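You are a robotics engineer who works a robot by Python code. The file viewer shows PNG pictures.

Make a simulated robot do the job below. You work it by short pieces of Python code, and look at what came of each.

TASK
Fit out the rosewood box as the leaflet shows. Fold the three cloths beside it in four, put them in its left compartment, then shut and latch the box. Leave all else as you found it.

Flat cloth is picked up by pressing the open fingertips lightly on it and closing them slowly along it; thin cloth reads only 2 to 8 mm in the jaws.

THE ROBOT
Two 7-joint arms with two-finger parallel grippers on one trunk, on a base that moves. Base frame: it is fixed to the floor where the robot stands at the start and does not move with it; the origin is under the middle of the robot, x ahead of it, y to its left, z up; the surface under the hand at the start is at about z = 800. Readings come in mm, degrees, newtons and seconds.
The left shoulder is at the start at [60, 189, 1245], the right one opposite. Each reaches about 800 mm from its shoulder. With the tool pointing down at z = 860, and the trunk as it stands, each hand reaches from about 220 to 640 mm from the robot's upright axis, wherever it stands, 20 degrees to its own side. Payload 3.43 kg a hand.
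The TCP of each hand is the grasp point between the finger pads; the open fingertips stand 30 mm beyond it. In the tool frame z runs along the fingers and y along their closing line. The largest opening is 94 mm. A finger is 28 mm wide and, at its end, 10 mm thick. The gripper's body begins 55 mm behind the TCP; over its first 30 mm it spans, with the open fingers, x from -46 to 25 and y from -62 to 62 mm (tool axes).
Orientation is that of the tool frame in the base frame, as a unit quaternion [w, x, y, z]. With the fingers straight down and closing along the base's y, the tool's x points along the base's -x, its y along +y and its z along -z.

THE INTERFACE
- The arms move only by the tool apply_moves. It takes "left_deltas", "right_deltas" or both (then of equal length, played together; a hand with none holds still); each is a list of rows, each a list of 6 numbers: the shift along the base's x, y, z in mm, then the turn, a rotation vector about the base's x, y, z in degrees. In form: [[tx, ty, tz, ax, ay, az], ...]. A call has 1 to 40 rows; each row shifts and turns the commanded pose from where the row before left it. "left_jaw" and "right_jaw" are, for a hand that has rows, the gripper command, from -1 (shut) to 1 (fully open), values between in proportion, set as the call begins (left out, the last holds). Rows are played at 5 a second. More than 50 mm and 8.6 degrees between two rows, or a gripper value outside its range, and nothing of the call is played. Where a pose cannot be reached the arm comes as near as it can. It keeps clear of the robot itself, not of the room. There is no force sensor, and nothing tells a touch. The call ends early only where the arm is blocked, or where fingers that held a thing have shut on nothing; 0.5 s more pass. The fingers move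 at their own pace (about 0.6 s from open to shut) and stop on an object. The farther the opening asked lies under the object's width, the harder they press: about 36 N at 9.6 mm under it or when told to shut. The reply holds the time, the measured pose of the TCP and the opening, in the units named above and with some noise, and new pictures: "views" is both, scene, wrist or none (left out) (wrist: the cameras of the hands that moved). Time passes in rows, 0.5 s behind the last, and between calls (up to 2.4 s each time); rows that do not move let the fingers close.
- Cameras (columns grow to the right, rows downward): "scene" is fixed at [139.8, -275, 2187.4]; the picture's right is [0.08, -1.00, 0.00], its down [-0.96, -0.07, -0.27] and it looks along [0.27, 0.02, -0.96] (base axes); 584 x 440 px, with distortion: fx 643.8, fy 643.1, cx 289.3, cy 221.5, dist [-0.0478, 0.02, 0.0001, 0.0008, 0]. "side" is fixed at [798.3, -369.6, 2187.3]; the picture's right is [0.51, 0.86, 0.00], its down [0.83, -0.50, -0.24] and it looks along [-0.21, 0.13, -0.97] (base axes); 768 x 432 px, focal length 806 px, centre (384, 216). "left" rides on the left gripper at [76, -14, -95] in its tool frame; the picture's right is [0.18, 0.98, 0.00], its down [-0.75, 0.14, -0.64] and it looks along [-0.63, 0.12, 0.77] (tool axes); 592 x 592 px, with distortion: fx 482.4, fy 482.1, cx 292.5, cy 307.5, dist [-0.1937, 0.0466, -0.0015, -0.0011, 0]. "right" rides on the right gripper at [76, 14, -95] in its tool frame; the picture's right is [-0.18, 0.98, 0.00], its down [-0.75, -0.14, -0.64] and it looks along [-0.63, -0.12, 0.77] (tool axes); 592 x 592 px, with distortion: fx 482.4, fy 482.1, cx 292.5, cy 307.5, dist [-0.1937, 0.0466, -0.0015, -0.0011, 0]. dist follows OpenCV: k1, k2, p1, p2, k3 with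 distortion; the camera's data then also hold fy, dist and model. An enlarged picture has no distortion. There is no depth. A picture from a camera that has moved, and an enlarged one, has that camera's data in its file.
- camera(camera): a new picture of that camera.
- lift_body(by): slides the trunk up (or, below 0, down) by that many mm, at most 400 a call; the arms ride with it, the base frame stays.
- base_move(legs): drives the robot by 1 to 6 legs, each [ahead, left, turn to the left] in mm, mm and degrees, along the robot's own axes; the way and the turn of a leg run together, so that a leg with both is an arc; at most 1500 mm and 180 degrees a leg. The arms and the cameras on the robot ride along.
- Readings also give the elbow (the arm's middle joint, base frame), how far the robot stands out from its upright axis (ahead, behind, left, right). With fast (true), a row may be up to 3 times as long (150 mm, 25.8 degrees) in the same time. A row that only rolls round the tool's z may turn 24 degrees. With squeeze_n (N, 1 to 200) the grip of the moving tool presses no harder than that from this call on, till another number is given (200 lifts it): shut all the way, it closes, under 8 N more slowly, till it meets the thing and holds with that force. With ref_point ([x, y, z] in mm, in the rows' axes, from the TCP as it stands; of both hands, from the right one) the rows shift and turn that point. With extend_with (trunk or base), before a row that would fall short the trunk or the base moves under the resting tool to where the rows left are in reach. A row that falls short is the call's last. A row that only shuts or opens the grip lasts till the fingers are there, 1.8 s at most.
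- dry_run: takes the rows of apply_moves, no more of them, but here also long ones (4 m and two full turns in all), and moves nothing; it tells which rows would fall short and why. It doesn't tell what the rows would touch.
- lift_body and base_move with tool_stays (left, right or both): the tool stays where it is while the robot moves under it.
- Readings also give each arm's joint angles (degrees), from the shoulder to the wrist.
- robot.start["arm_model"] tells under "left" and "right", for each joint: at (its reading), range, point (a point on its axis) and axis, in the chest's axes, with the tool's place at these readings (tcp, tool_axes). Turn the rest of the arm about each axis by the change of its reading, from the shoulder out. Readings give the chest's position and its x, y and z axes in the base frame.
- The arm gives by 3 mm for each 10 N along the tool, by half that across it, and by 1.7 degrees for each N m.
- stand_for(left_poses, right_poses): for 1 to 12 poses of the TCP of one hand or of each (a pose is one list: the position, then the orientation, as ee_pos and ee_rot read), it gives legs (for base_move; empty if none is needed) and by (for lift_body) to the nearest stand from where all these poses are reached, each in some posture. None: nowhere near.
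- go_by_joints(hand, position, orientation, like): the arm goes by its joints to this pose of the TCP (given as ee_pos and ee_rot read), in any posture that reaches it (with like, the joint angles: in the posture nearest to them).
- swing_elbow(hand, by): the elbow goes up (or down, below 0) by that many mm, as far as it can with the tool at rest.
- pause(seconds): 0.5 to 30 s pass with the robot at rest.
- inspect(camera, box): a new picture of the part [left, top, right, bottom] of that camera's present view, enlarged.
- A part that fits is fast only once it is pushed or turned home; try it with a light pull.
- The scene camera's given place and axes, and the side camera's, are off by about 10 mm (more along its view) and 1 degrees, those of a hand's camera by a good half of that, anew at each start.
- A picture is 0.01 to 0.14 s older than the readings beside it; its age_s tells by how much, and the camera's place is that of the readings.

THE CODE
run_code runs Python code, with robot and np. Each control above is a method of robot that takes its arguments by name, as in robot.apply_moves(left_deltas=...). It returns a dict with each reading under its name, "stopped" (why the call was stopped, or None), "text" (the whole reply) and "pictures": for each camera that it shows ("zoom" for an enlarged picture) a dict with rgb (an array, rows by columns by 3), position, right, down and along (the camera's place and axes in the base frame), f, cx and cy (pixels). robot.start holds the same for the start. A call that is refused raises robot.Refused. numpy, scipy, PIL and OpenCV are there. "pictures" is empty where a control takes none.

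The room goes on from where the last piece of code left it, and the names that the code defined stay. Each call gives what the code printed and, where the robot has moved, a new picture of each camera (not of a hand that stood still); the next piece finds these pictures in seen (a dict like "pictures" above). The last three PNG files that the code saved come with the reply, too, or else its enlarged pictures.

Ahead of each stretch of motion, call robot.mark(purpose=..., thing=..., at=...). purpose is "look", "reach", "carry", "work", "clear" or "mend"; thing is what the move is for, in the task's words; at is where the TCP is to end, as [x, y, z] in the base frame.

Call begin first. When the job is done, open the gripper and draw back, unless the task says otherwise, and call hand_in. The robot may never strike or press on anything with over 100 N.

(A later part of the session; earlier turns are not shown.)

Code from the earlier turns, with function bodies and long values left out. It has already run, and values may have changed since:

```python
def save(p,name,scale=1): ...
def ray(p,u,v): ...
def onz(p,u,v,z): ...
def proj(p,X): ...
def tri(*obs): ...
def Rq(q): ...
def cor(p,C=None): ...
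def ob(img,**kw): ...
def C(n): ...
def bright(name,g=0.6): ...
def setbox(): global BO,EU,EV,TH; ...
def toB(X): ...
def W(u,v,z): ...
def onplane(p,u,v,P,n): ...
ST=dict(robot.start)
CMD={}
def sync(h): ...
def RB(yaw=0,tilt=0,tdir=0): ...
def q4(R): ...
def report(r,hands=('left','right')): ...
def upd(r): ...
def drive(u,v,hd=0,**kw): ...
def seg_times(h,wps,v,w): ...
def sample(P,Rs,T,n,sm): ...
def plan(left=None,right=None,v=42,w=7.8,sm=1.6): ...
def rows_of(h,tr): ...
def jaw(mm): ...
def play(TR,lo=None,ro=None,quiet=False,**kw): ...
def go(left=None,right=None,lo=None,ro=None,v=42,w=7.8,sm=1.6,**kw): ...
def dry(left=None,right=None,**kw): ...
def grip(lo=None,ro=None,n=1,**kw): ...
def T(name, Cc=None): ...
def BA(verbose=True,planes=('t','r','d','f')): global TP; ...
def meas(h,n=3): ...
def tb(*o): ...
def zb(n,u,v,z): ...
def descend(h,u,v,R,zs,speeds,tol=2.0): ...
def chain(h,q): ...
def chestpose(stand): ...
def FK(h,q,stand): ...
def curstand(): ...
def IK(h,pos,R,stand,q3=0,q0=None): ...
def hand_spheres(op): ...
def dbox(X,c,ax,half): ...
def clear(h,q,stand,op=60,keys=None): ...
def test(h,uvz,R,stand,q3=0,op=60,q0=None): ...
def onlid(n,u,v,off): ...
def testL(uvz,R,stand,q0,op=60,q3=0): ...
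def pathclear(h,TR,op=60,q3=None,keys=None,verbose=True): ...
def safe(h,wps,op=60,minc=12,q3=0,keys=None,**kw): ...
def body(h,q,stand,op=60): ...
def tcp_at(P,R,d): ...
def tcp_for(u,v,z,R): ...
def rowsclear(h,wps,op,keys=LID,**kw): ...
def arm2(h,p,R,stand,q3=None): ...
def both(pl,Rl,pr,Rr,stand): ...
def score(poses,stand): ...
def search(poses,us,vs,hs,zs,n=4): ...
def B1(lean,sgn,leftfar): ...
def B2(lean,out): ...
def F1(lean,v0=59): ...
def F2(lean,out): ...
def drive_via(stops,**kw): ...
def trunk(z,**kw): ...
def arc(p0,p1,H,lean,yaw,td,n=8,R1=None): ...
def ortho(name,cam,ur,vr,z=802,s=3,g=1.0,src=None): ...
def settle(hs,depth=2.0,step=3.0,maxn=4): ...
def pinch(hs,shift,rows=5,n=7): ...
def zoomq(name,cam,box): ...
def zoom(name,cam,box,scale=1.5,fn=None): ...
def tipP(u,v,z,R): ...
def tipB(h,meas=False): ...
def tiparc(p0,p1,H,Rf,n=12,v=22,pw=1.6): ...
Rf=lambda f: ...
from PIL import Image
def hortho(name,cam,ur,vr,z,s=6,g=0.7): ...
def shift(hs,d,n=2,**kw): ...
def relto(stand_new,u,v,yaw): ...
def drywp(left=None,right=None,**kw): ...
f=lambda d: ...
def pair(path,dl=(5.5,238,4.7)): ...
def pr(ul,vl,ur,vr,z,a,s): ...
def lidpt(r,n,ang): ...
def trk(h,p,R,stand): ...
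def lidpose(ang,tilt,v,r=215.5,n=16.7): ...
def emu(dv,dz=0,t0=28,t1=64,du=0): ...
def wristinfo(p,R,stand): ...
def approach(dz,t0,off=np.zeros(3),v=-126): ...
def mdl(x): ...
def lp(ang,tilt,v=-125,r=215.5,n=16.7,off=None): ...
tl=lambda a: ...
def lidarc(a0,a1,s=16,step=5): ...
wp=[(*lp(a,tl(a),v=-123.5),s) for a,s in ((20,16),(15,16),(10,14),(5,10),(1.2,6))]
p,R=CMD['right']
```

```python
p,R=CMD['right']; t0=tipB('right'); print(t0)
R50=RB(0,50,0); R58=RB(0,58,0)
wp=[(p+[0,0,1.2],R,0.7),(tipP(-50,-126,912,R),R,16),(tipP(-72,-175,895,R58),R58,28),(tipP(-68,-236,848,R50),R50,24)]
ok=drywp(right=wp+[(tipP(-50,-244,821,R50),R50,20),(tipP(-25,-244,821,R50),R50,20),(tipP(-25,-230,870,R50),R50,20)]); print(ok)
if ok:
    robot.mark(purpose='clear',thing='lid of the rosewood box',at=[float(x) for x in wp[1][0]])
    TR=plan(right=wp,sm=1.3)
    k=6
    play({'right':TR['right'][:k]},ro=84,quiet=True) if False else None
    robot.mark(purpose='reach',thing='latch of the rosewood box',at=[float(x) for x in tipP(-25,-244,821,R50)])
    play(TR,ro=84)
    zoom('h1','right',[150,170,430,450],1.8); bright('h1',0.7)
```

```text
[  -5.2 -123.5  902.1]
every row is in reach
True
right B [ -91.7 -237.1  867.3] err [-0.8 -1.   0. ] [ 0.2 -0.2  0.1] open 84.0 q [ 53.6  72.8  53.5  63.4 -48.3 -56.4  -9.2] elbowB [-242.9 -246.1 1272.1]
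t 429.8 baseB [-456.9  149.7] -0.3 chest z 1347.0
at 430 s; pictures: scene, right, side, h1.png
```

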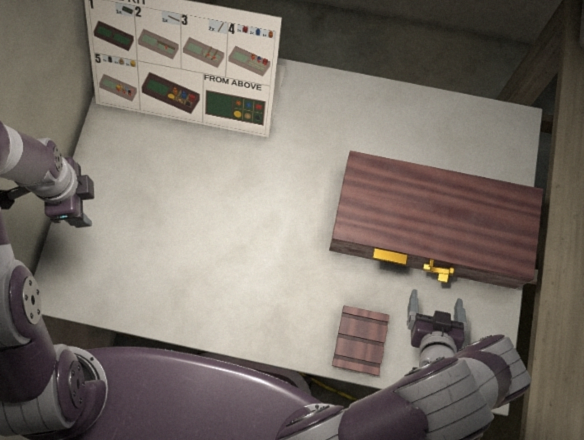

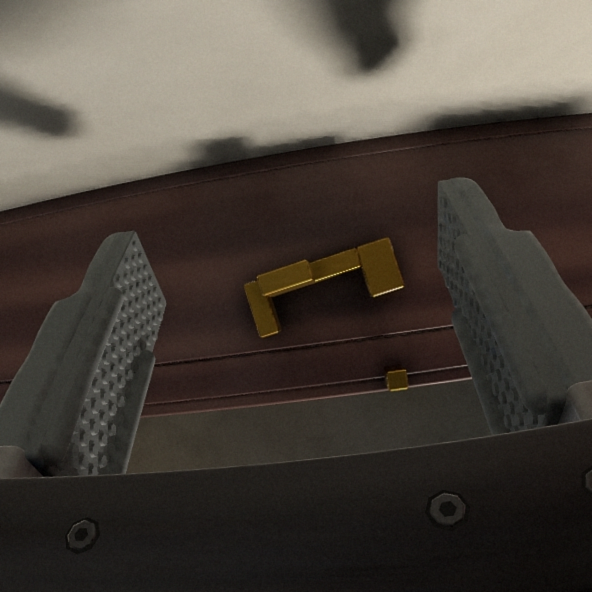

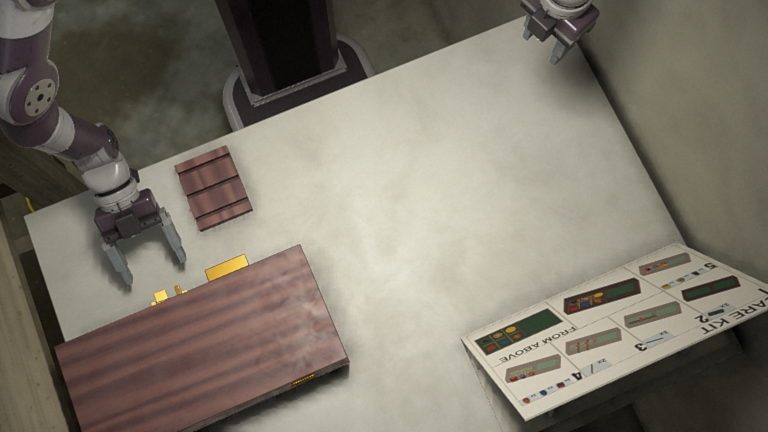

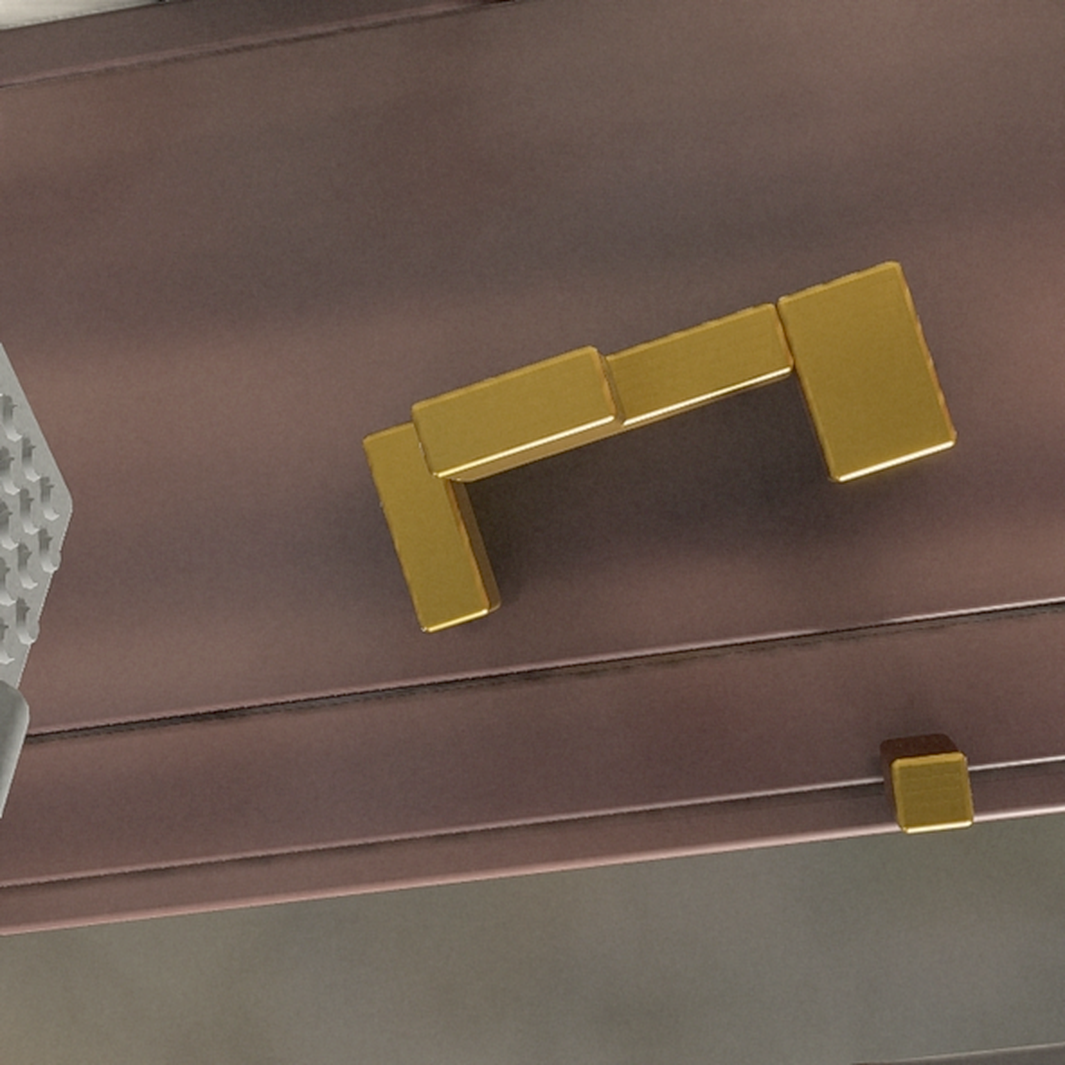

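```python
pc=C('h1')
def pu(px,u): return toB(onplane(pc,*px,W(u,0,0),EU)).round(1)
for nm,px,u in [('hub bl',(897,261),-13),('hub tl',(956,444),-13),('hub tr',(836,482),-13),('hub br',(778,299),-13),('bar top in',(792,372),-13),('nose br',(362,438),-13),('nose tr',(424,632),-13),('nose tl',(492,611),-13),
  ('plate bl',(596,346),-30),('plate tl',(615,418),-30),('plate tr',(435,478),-30),('plate br',(412,405),-30),('pin bl',(965,752),-16.3),('pin tl',(973,825),-16.3),('pin tr',(902,833),-16.3),('pin br',(890,759),-16.3),('seam',(500,672),0),('bottom',(250,20),0)]:
    print(nm,pu(px,u))
zoom('l1','scene',[400,245,475,325],1.8)
zoom('l4','side',[95,235,205,320],1.5)
```

```text
hub bl [ -13.  -202.9  843.7]
hub tl [ -13.  -199.4  864. ]
hub tr [ -13.  -212.6  866.3]
hub br [ -13.  -216.   845.8]
bar top in [ -13.  -215.6  853.8]
nose br [ -13.  -263.5  854.1]
nose tr [ -13.  -259.6  876.4]
nose tl [ -13.  -251.7  875.1]
plate bl [ -30.  -235.1  849.4]
plate tl [ -30.  -234.2  856.8]
plate tr [ -30.  -253.1  860.2]
plate br [ -30.  -254.4  852.6]
pin bl [ -16.3 -203.3  896.4]
pin tl [ -16.3 -203.6  904.2]
pin tr [ -16.3 -211.   904.2]
pin br [ -16.3 -211.2  896.2]
seam [  -0.  -253.7  883. ]
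bottom [  -0.  -272.5  802.2]
at 430 s; pictures: l1.png, l4.png
```

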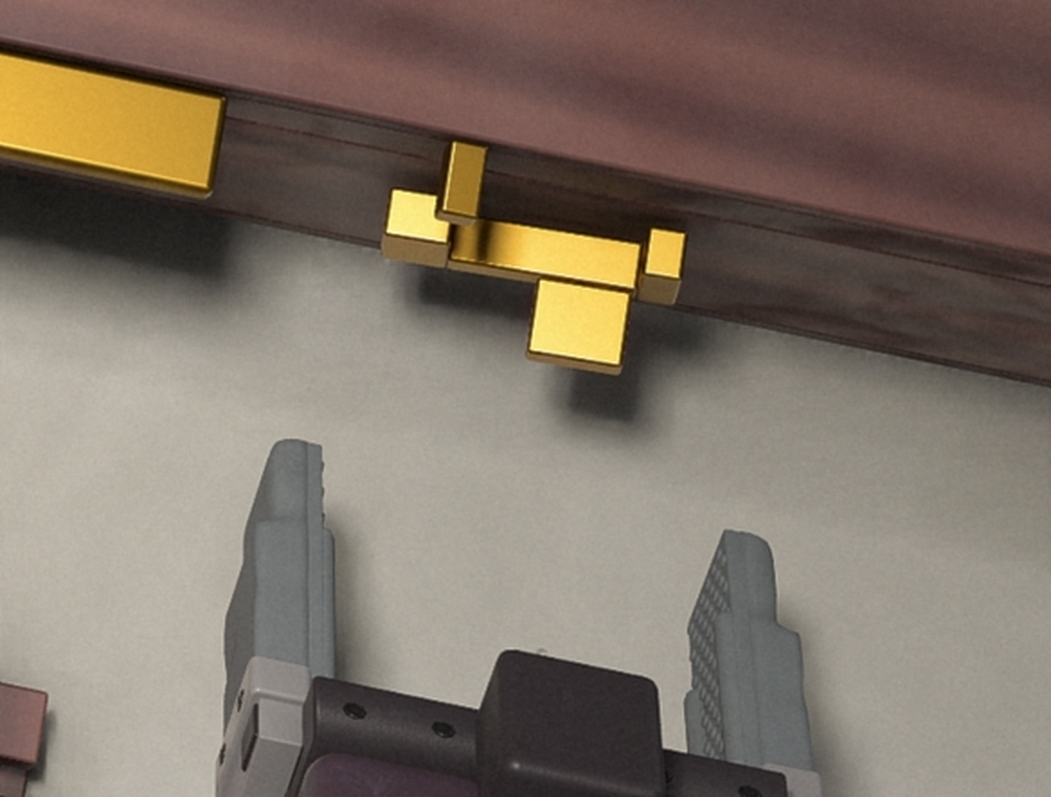

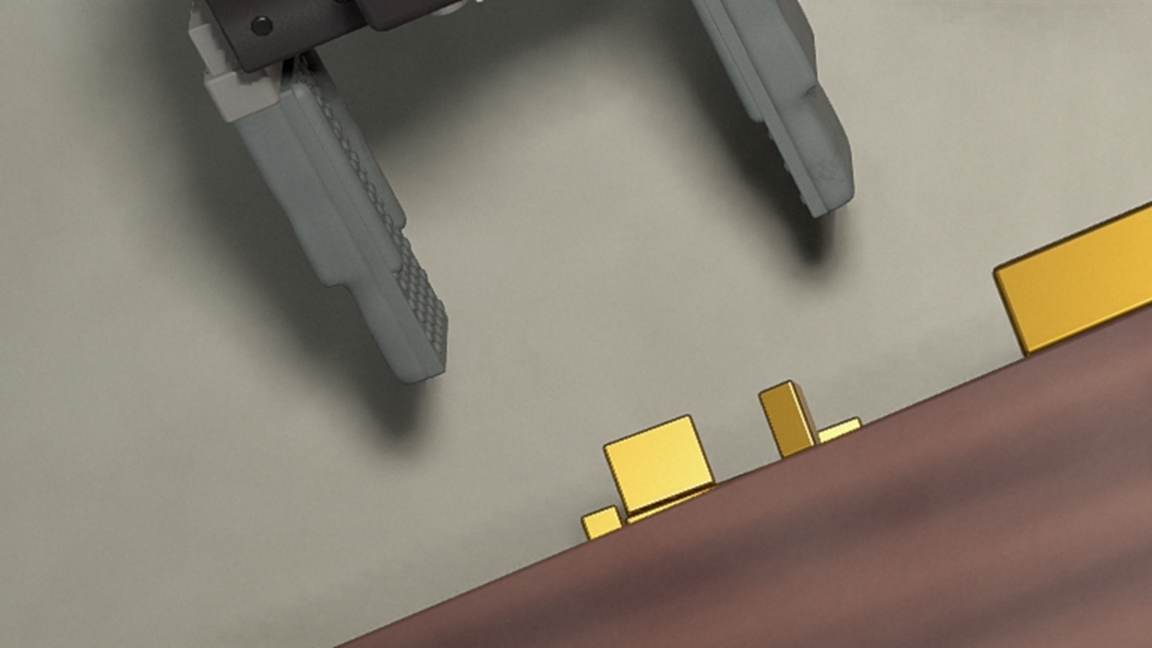

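```python
p,R=np.array(ST['right_ee_pos']),Rq(ST['right_ee_rot'])
print('left',tb(('l1',322,446),('l4',816,217)),toB(p+R.apply([-14,43,30])).round(1))
print('right',tb(('l1',726,531),('l4',445,372)),toB(p+R.apply([-14,-43,30])).round(1))
print('plate',tb(('l1',622,366),('l4',604,446)),tb(('l1',530,353),('l4',690,415)))
def hookpose(th,r=37,u=-25.0):
    a=np.radians(th); er=np.array([-np.cos(a),np.sin(a)]); et=np.array([np.sin(a),np.cos(a)])
    c=np.array([-207.2,858.5])+r*er+(-13.6-4)*et
    return tipP(u,c[0]-6.5,c[1]+4-22,R50),R50
for th in (0,9.6,30,60,90,94): 
    pp,_=hookpose(th); print(th,toB(pp+R50.apply([0,0,30])).round(1))
```

```text
left (array([ -60.1, -195.6,  858.6]), [0.3, 0.3]) [ -59.7 -194.   859. ]
right (array([ -60. , -282. ,  857.6]), [0.2, 0.2]) [ -59.6 -280.   858.7]
plate (array([ -30.1, -255.1,  859.8]), [0.3, 0.3]) (array([ -30.3, -236.5,  855.1]), [0.3, 0.3])
0 [ -25.  -250.7  822.9]
9.6 [ -25.  -253.1  829.3]
30 [ -25.  -254.5  843.8]
60 [ -25.  -247.4  863.7]
90 [ -25.  -231.3  877.5]
94 [ -25.  -228.7  878.6]
at 430 s; pictures: none, as the robot has not moved
```

```python
wp=[(tipP(-52,-248,826,R50),R50,9),(*hookpose(0),9)]
arc1=[(*hookpose(th),6) for th in (10,20,30,40,50)]
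ok=drywp(right=wp+arc1+[(*hookpose(th),6) for th in (60,70,80,94)])
if ok:
    robot.mark(purpose='reach',thing='latch of the rosewood box',at=[float(x) for x in hookpose(0)[0]])
    go(right=wp,ro=0,sm=1.2)
    robot.mark(purpose='work',thing='latch of the rosewood box',at=[float(x) for x in hookpose(92)[0]])
    go(right=arc1,sm=1.2)
    zoom('h1','right',[170,130,500,460],1.6); bright('h1',0.6)
    zoom('l1','scene',[400,245,475,325],1.8)
```

```text
every row is in reach
right B [ -48.6 -250.9  842.1] err [-0.6 -0.1 -0.1] [ 0.2 -0.2 -0.2] open 2.5 q [ 48.2  81.5  46.1  54.8 -47.1 -51.7  -2. ] elbowB [-222.5 -233.2 1246. ]
t 432.0 baseB [-456.9  149.7] -0.3 chest z 1347.0
right B [ -48.7 -252.   876.7] err [-0.9 -1.  -0.1] [ 0.2  0.  -0.2] open 0.0 q [ 48.3  72.6  49.3  61.6 -46.5 -52.4  -3.1] elbowB [-218.7 -237.8 1282. ]
t 434.0 baseB [-456.9  149.7] -0.3 chest z 1347.0
at 434 s; pictures: scene, right, side, h1.png, l1.png
```

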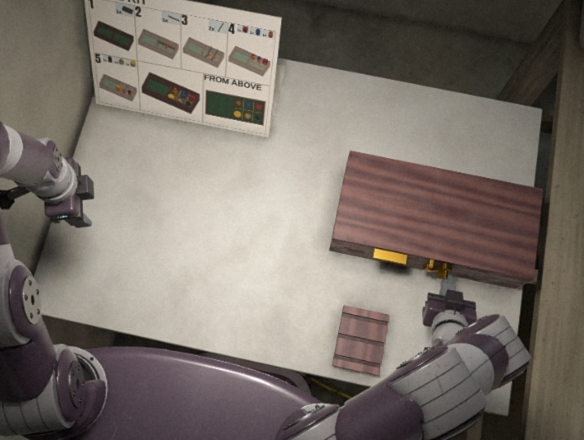

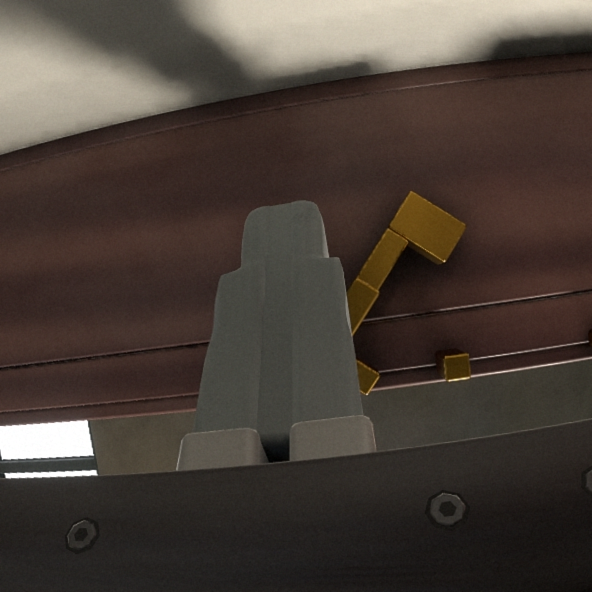

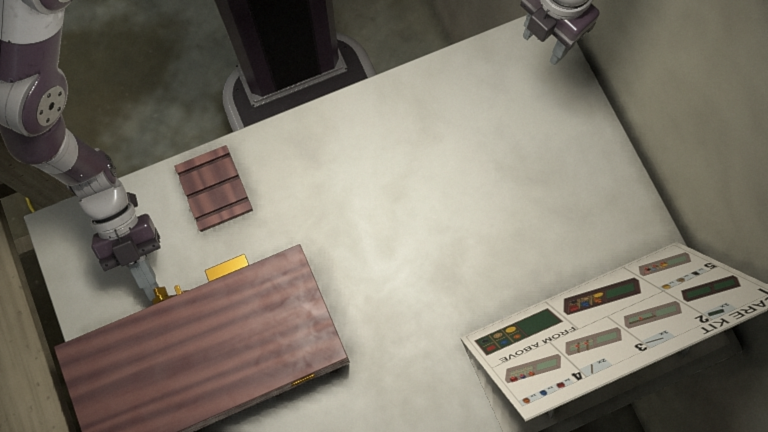

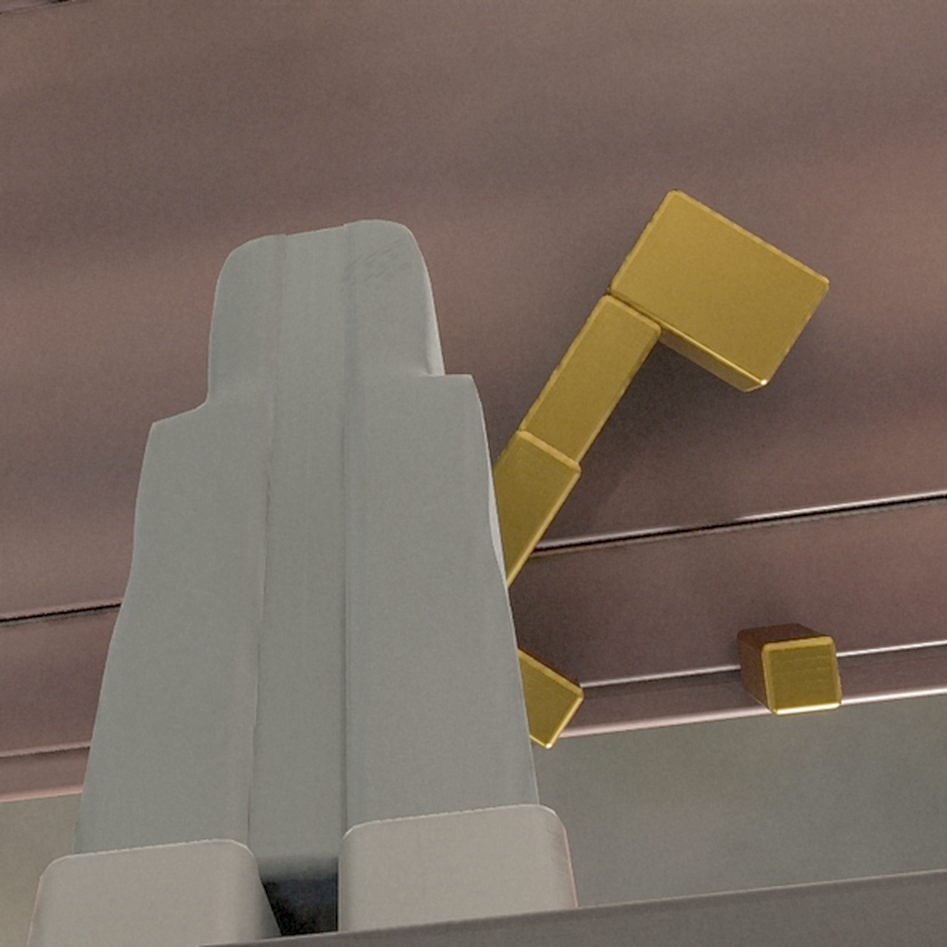

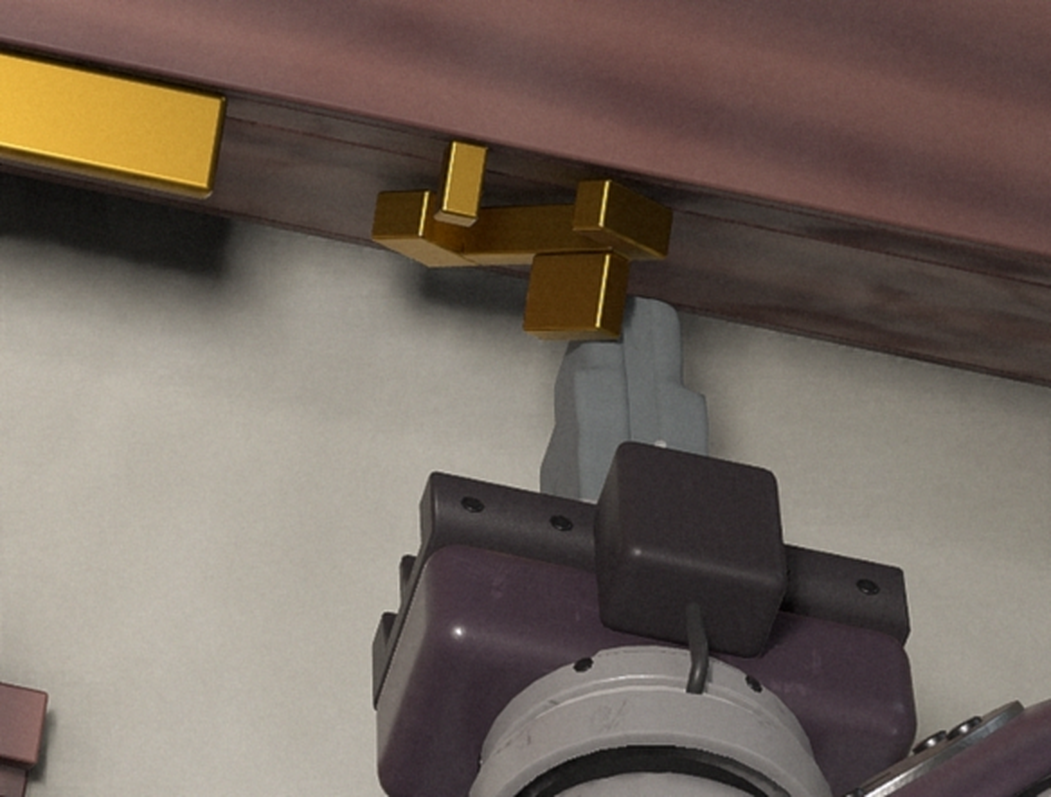

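```python
pc=C('h1'); a=pu((674,189),-13); b=pu((610,290),-13); c_=pu((830,281),-13); print(a,b,c_,np.degrees(np.arctan2(c_[1]-a[1],c_[2]-a[2])))
go(right=[(*hookpose(th),s) for th,s in ((60,6),(70,6),(80,5),(90,3.5))],sm=1.2)
zoom('h1','right',[170,130,500,460],1.6); bright('h1',0.6)
zoom('l1','scene',[400,245,475,325],1.8)
```

```text
[ -13.  -213.   843.9] [ -13.  -221.6  854.1] [ -13.  -197.5  856.9] 50.01311375503581
right B [ -49.  -232.7  896.2] err [-1.2 -1.2 -0.6] [ 0.2 -0.1 -0.2] open 0.0 q [ 45.6  66.6  53.   66.6 -42.5 -54.5  -5.3] elbowB [-211.1 -228.6 1302. ]
t 436.0 baseB [-456.9  149.7] -0.3 chest z 1347.0
at 436 s; pictures: scene, right, side, h1.png, l1.png
```

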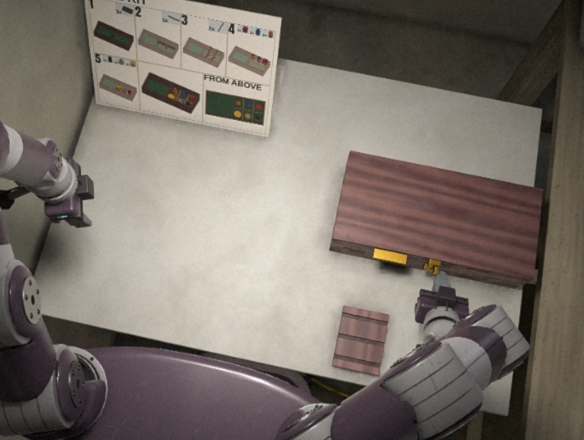

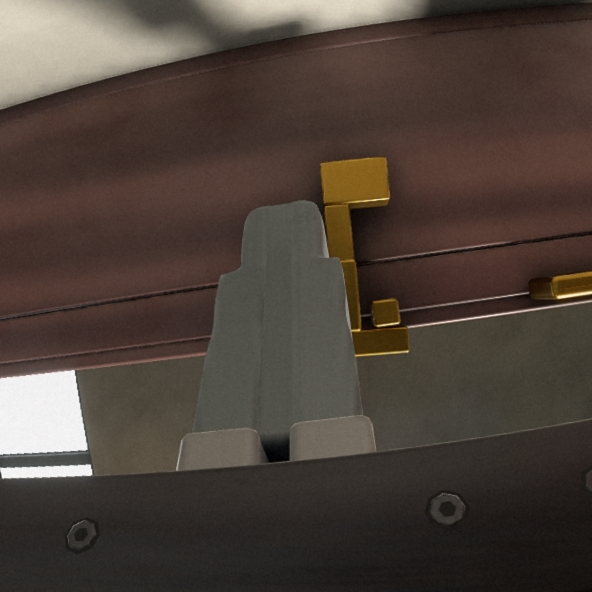

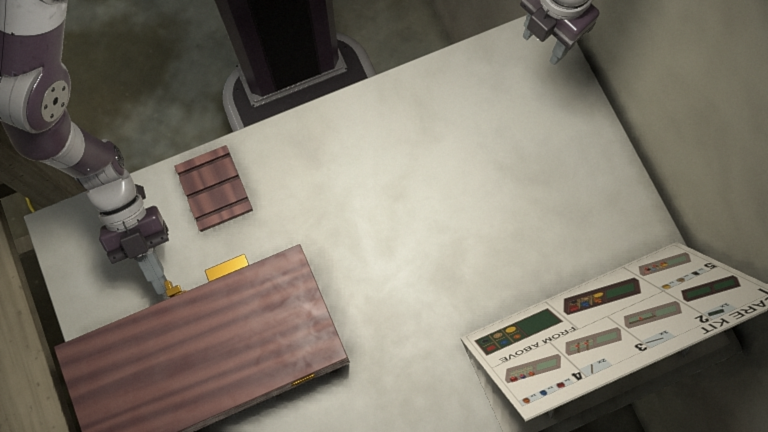

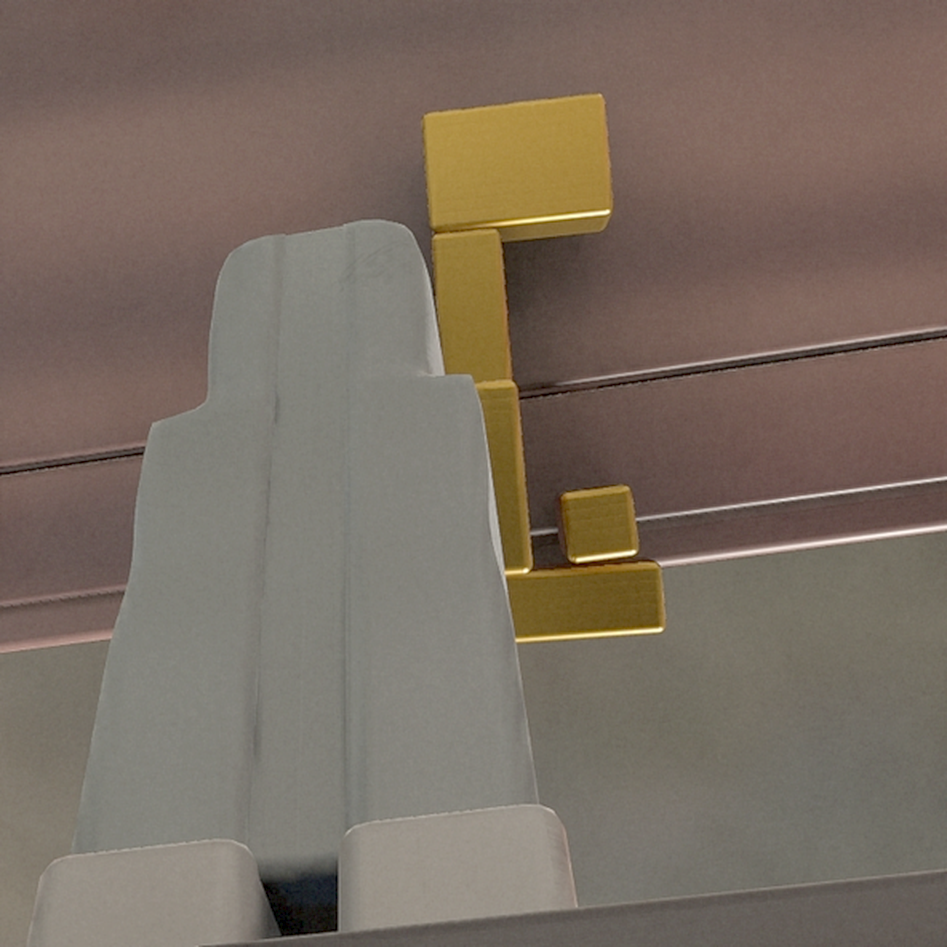

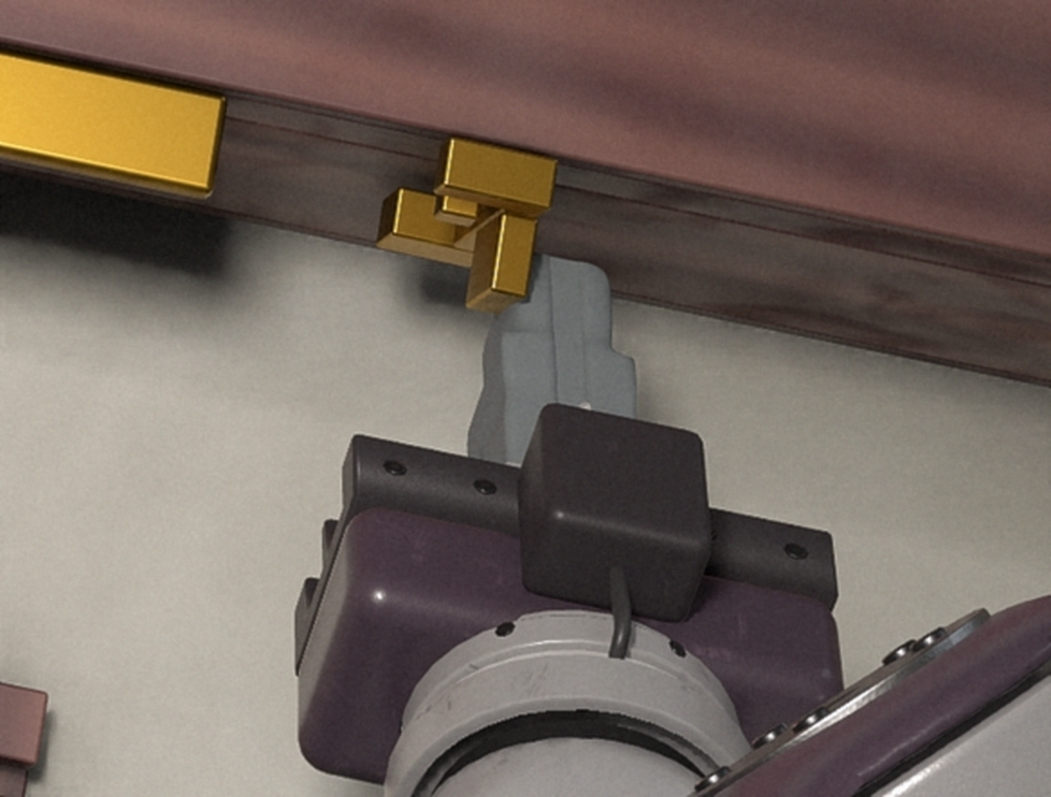

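```python
def hookang():
    global pc
    pc=C('h1')
pc=C('h1'); a=pu((424,113),-13); c_=pu((604,93),-13); print(np.degrees(np.arctan2(c_[1]-a[1],c_[2]-a[2])))
p,R=CMD['right']
go(right=[(p+3.0*EV,R,1.5)],sm=1.0)
zoom('h1','right',[170,130,500,460],1.6); bright('h1',0.6)
```

```text
86.38903536055061
right B [ -48.7 -230.5  896.8] err [-1.1 -2.1  0. ] [ 0.2 -0.1 -0.2] open 0.0 q [ 45.3  66.3  53.4  66.9 -41.9 -54.9  -5.6] elbowB [-210.1 -227.6 1301.8]
t 437.0 baseB [-456.9  149.6] -0.3 chest z 1346.9
at 437 s; pictures: scene, side, h1.png
```

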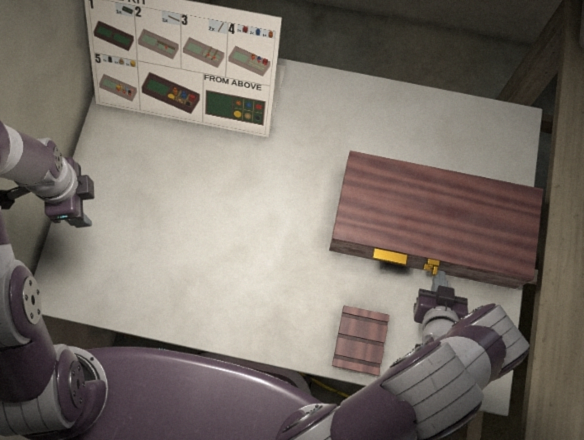

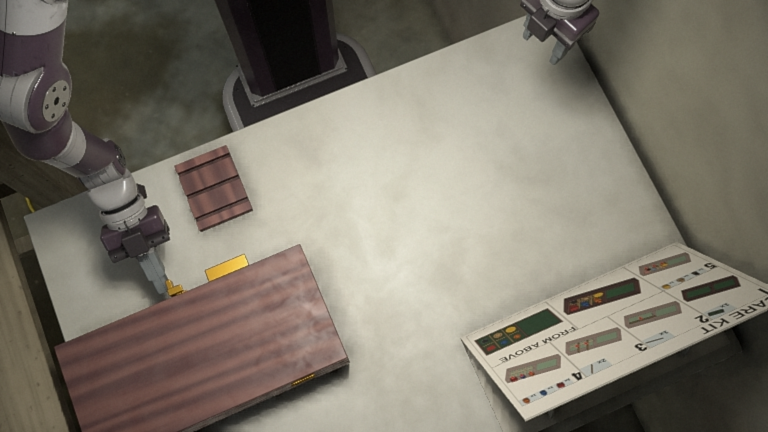

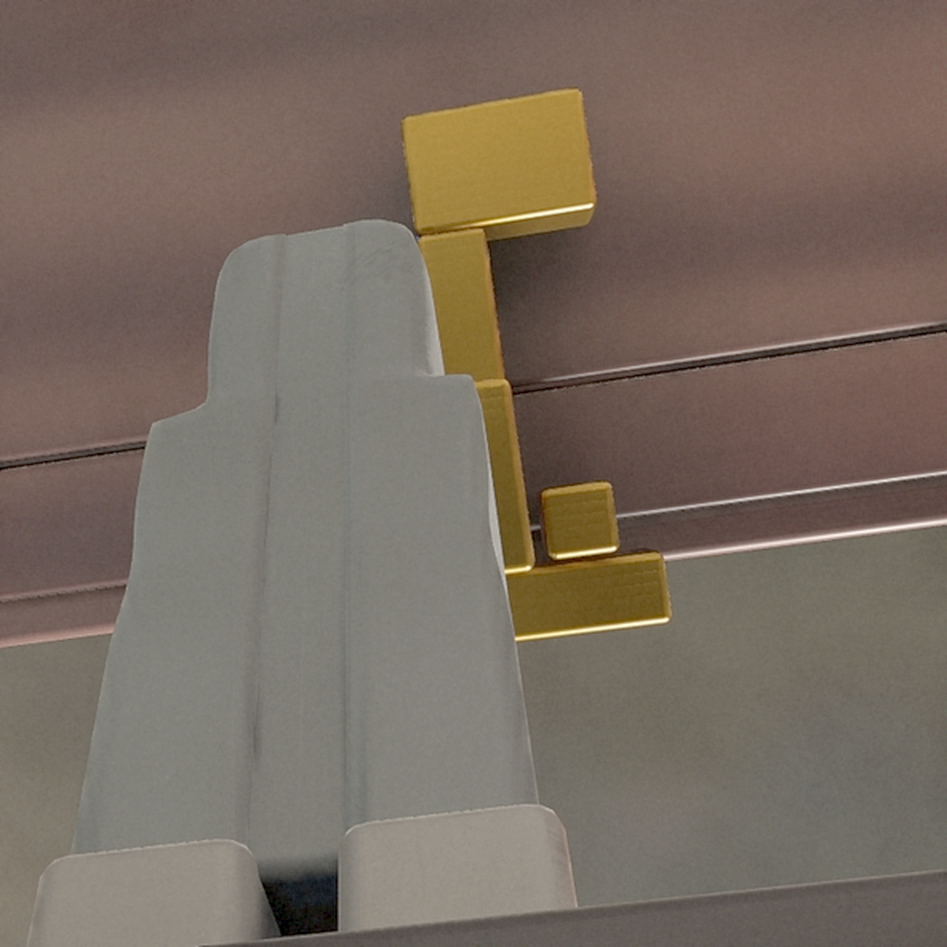

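```python
pc=C('h1'); a=pu((402,117),-13); c_=pu((581,89),-13); print('angle',np.degrees(np.arctan2(c_[1]-a[1],c_[2]-a[2])))
t=tipB('right'); print(t)
w1=[(tipP(-28,-238,879,R50),R50,5),(tipP(-60,-238,892,R50),R50,16)]
w2=[(tipP(-100,-225,935,RB(0,42,0)),RB(0,42,0),22)]
ok=drywp(right=w1+w2)
if ok:
    robot.mark(purpose='clear',thing='latch of the rosewood box',at=[float(x) for x in w2[-1][0]])
    go(right=w1,sm=1.0,quiet=True)
    go(right=w2,ro=94,sm=1.2,squeeze_n=200)
    zoom('h1','right',[140,0,460,320],1.6); bright('h1',0.7)
    zoom('l1','scene',[320,140,560,330],1.8)
```

```text
angle 88.89297295431929
[ -25.  -228.3  877.5]
every row is in reach
right B [-121.1 -226.   956.7] err [-1.2 -0.8 -0.6] [ 0.2 -0.3 -0.3] open 93.6 q [ 54.   46.   60.   86.7 -45.  -50.7 -13. ] elbowB [-245.8 -246.5 1380.9]
t 439.9 baseB [-456.9  149.7] -0.3 chest z 1346.9
at 440 s; pictures: scene, right, side, h1.png, l1.png
```

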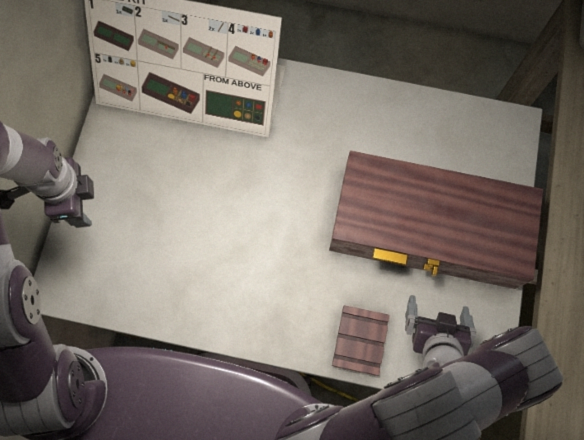

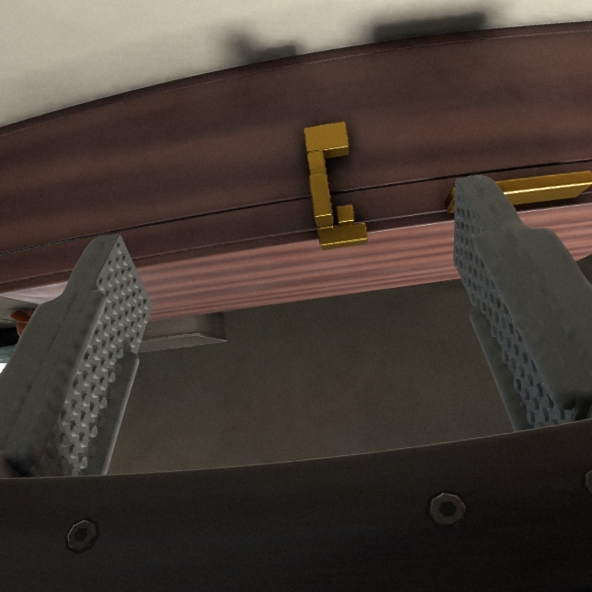

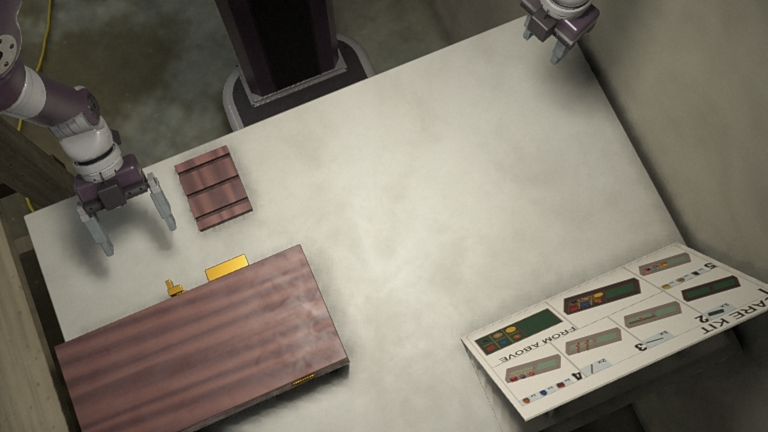

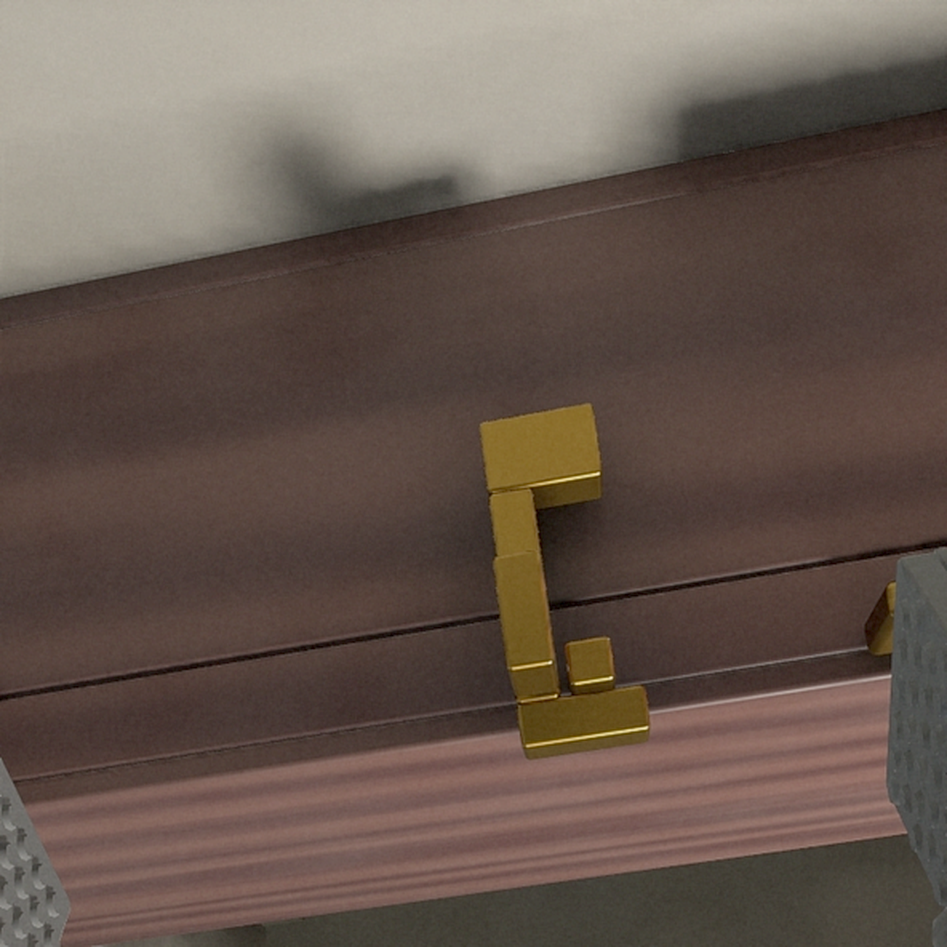

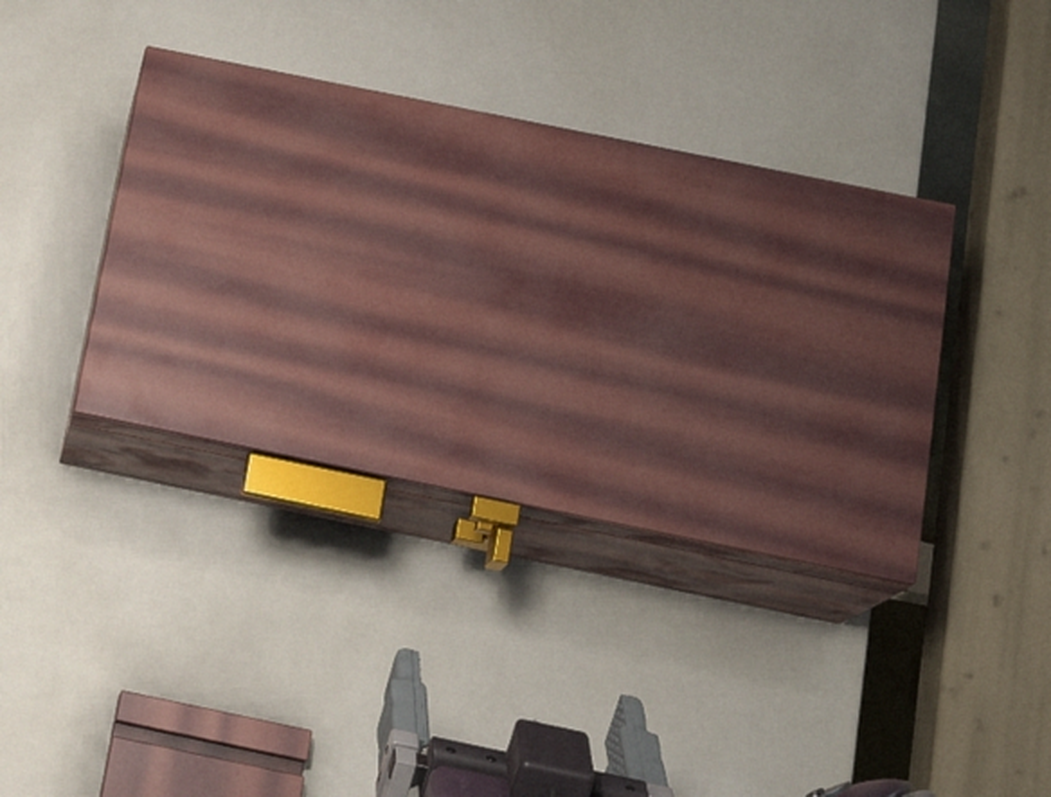

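```python
pc=C('h1'); a=pu((481,423),-13); b=pu((519,706),-13); print('hook side angle',90+np.degrees(np.arctan2(b[1]-a[1],b[2]-a[2])))
now=robot.camera(camera='scene')['pictures']['scene']['rgb']; s0=robot.start['pictures']['scene']['rgb']
Image.fromarray(np.hstack([s0,now])).resize((1752,660),Image.LANCZOS).save('cmp.png')
```

```text
hook side angle 90.0
at 440 s; pictures: cmp.png
```

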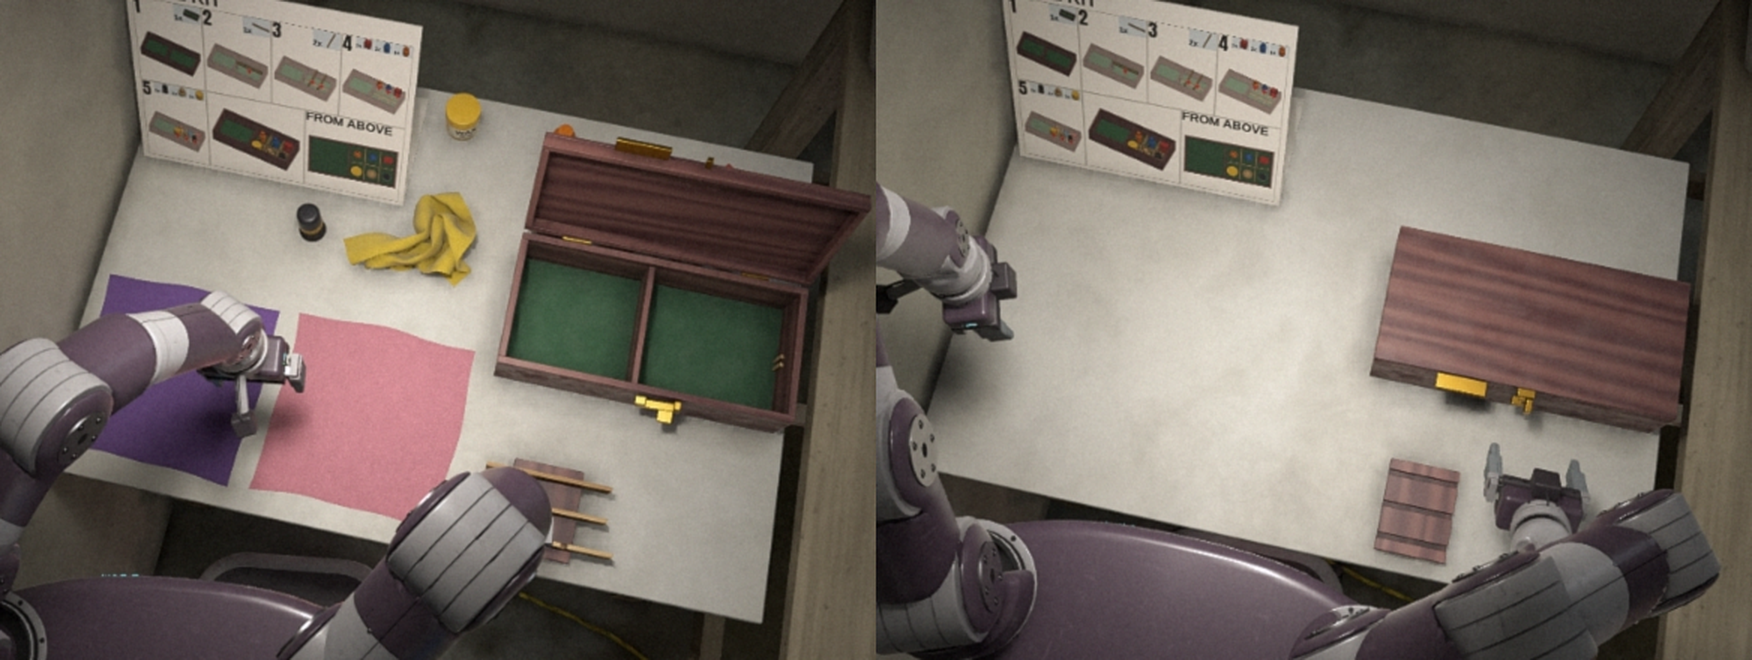

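Request:
hand_in()

```text
Handed in.
```

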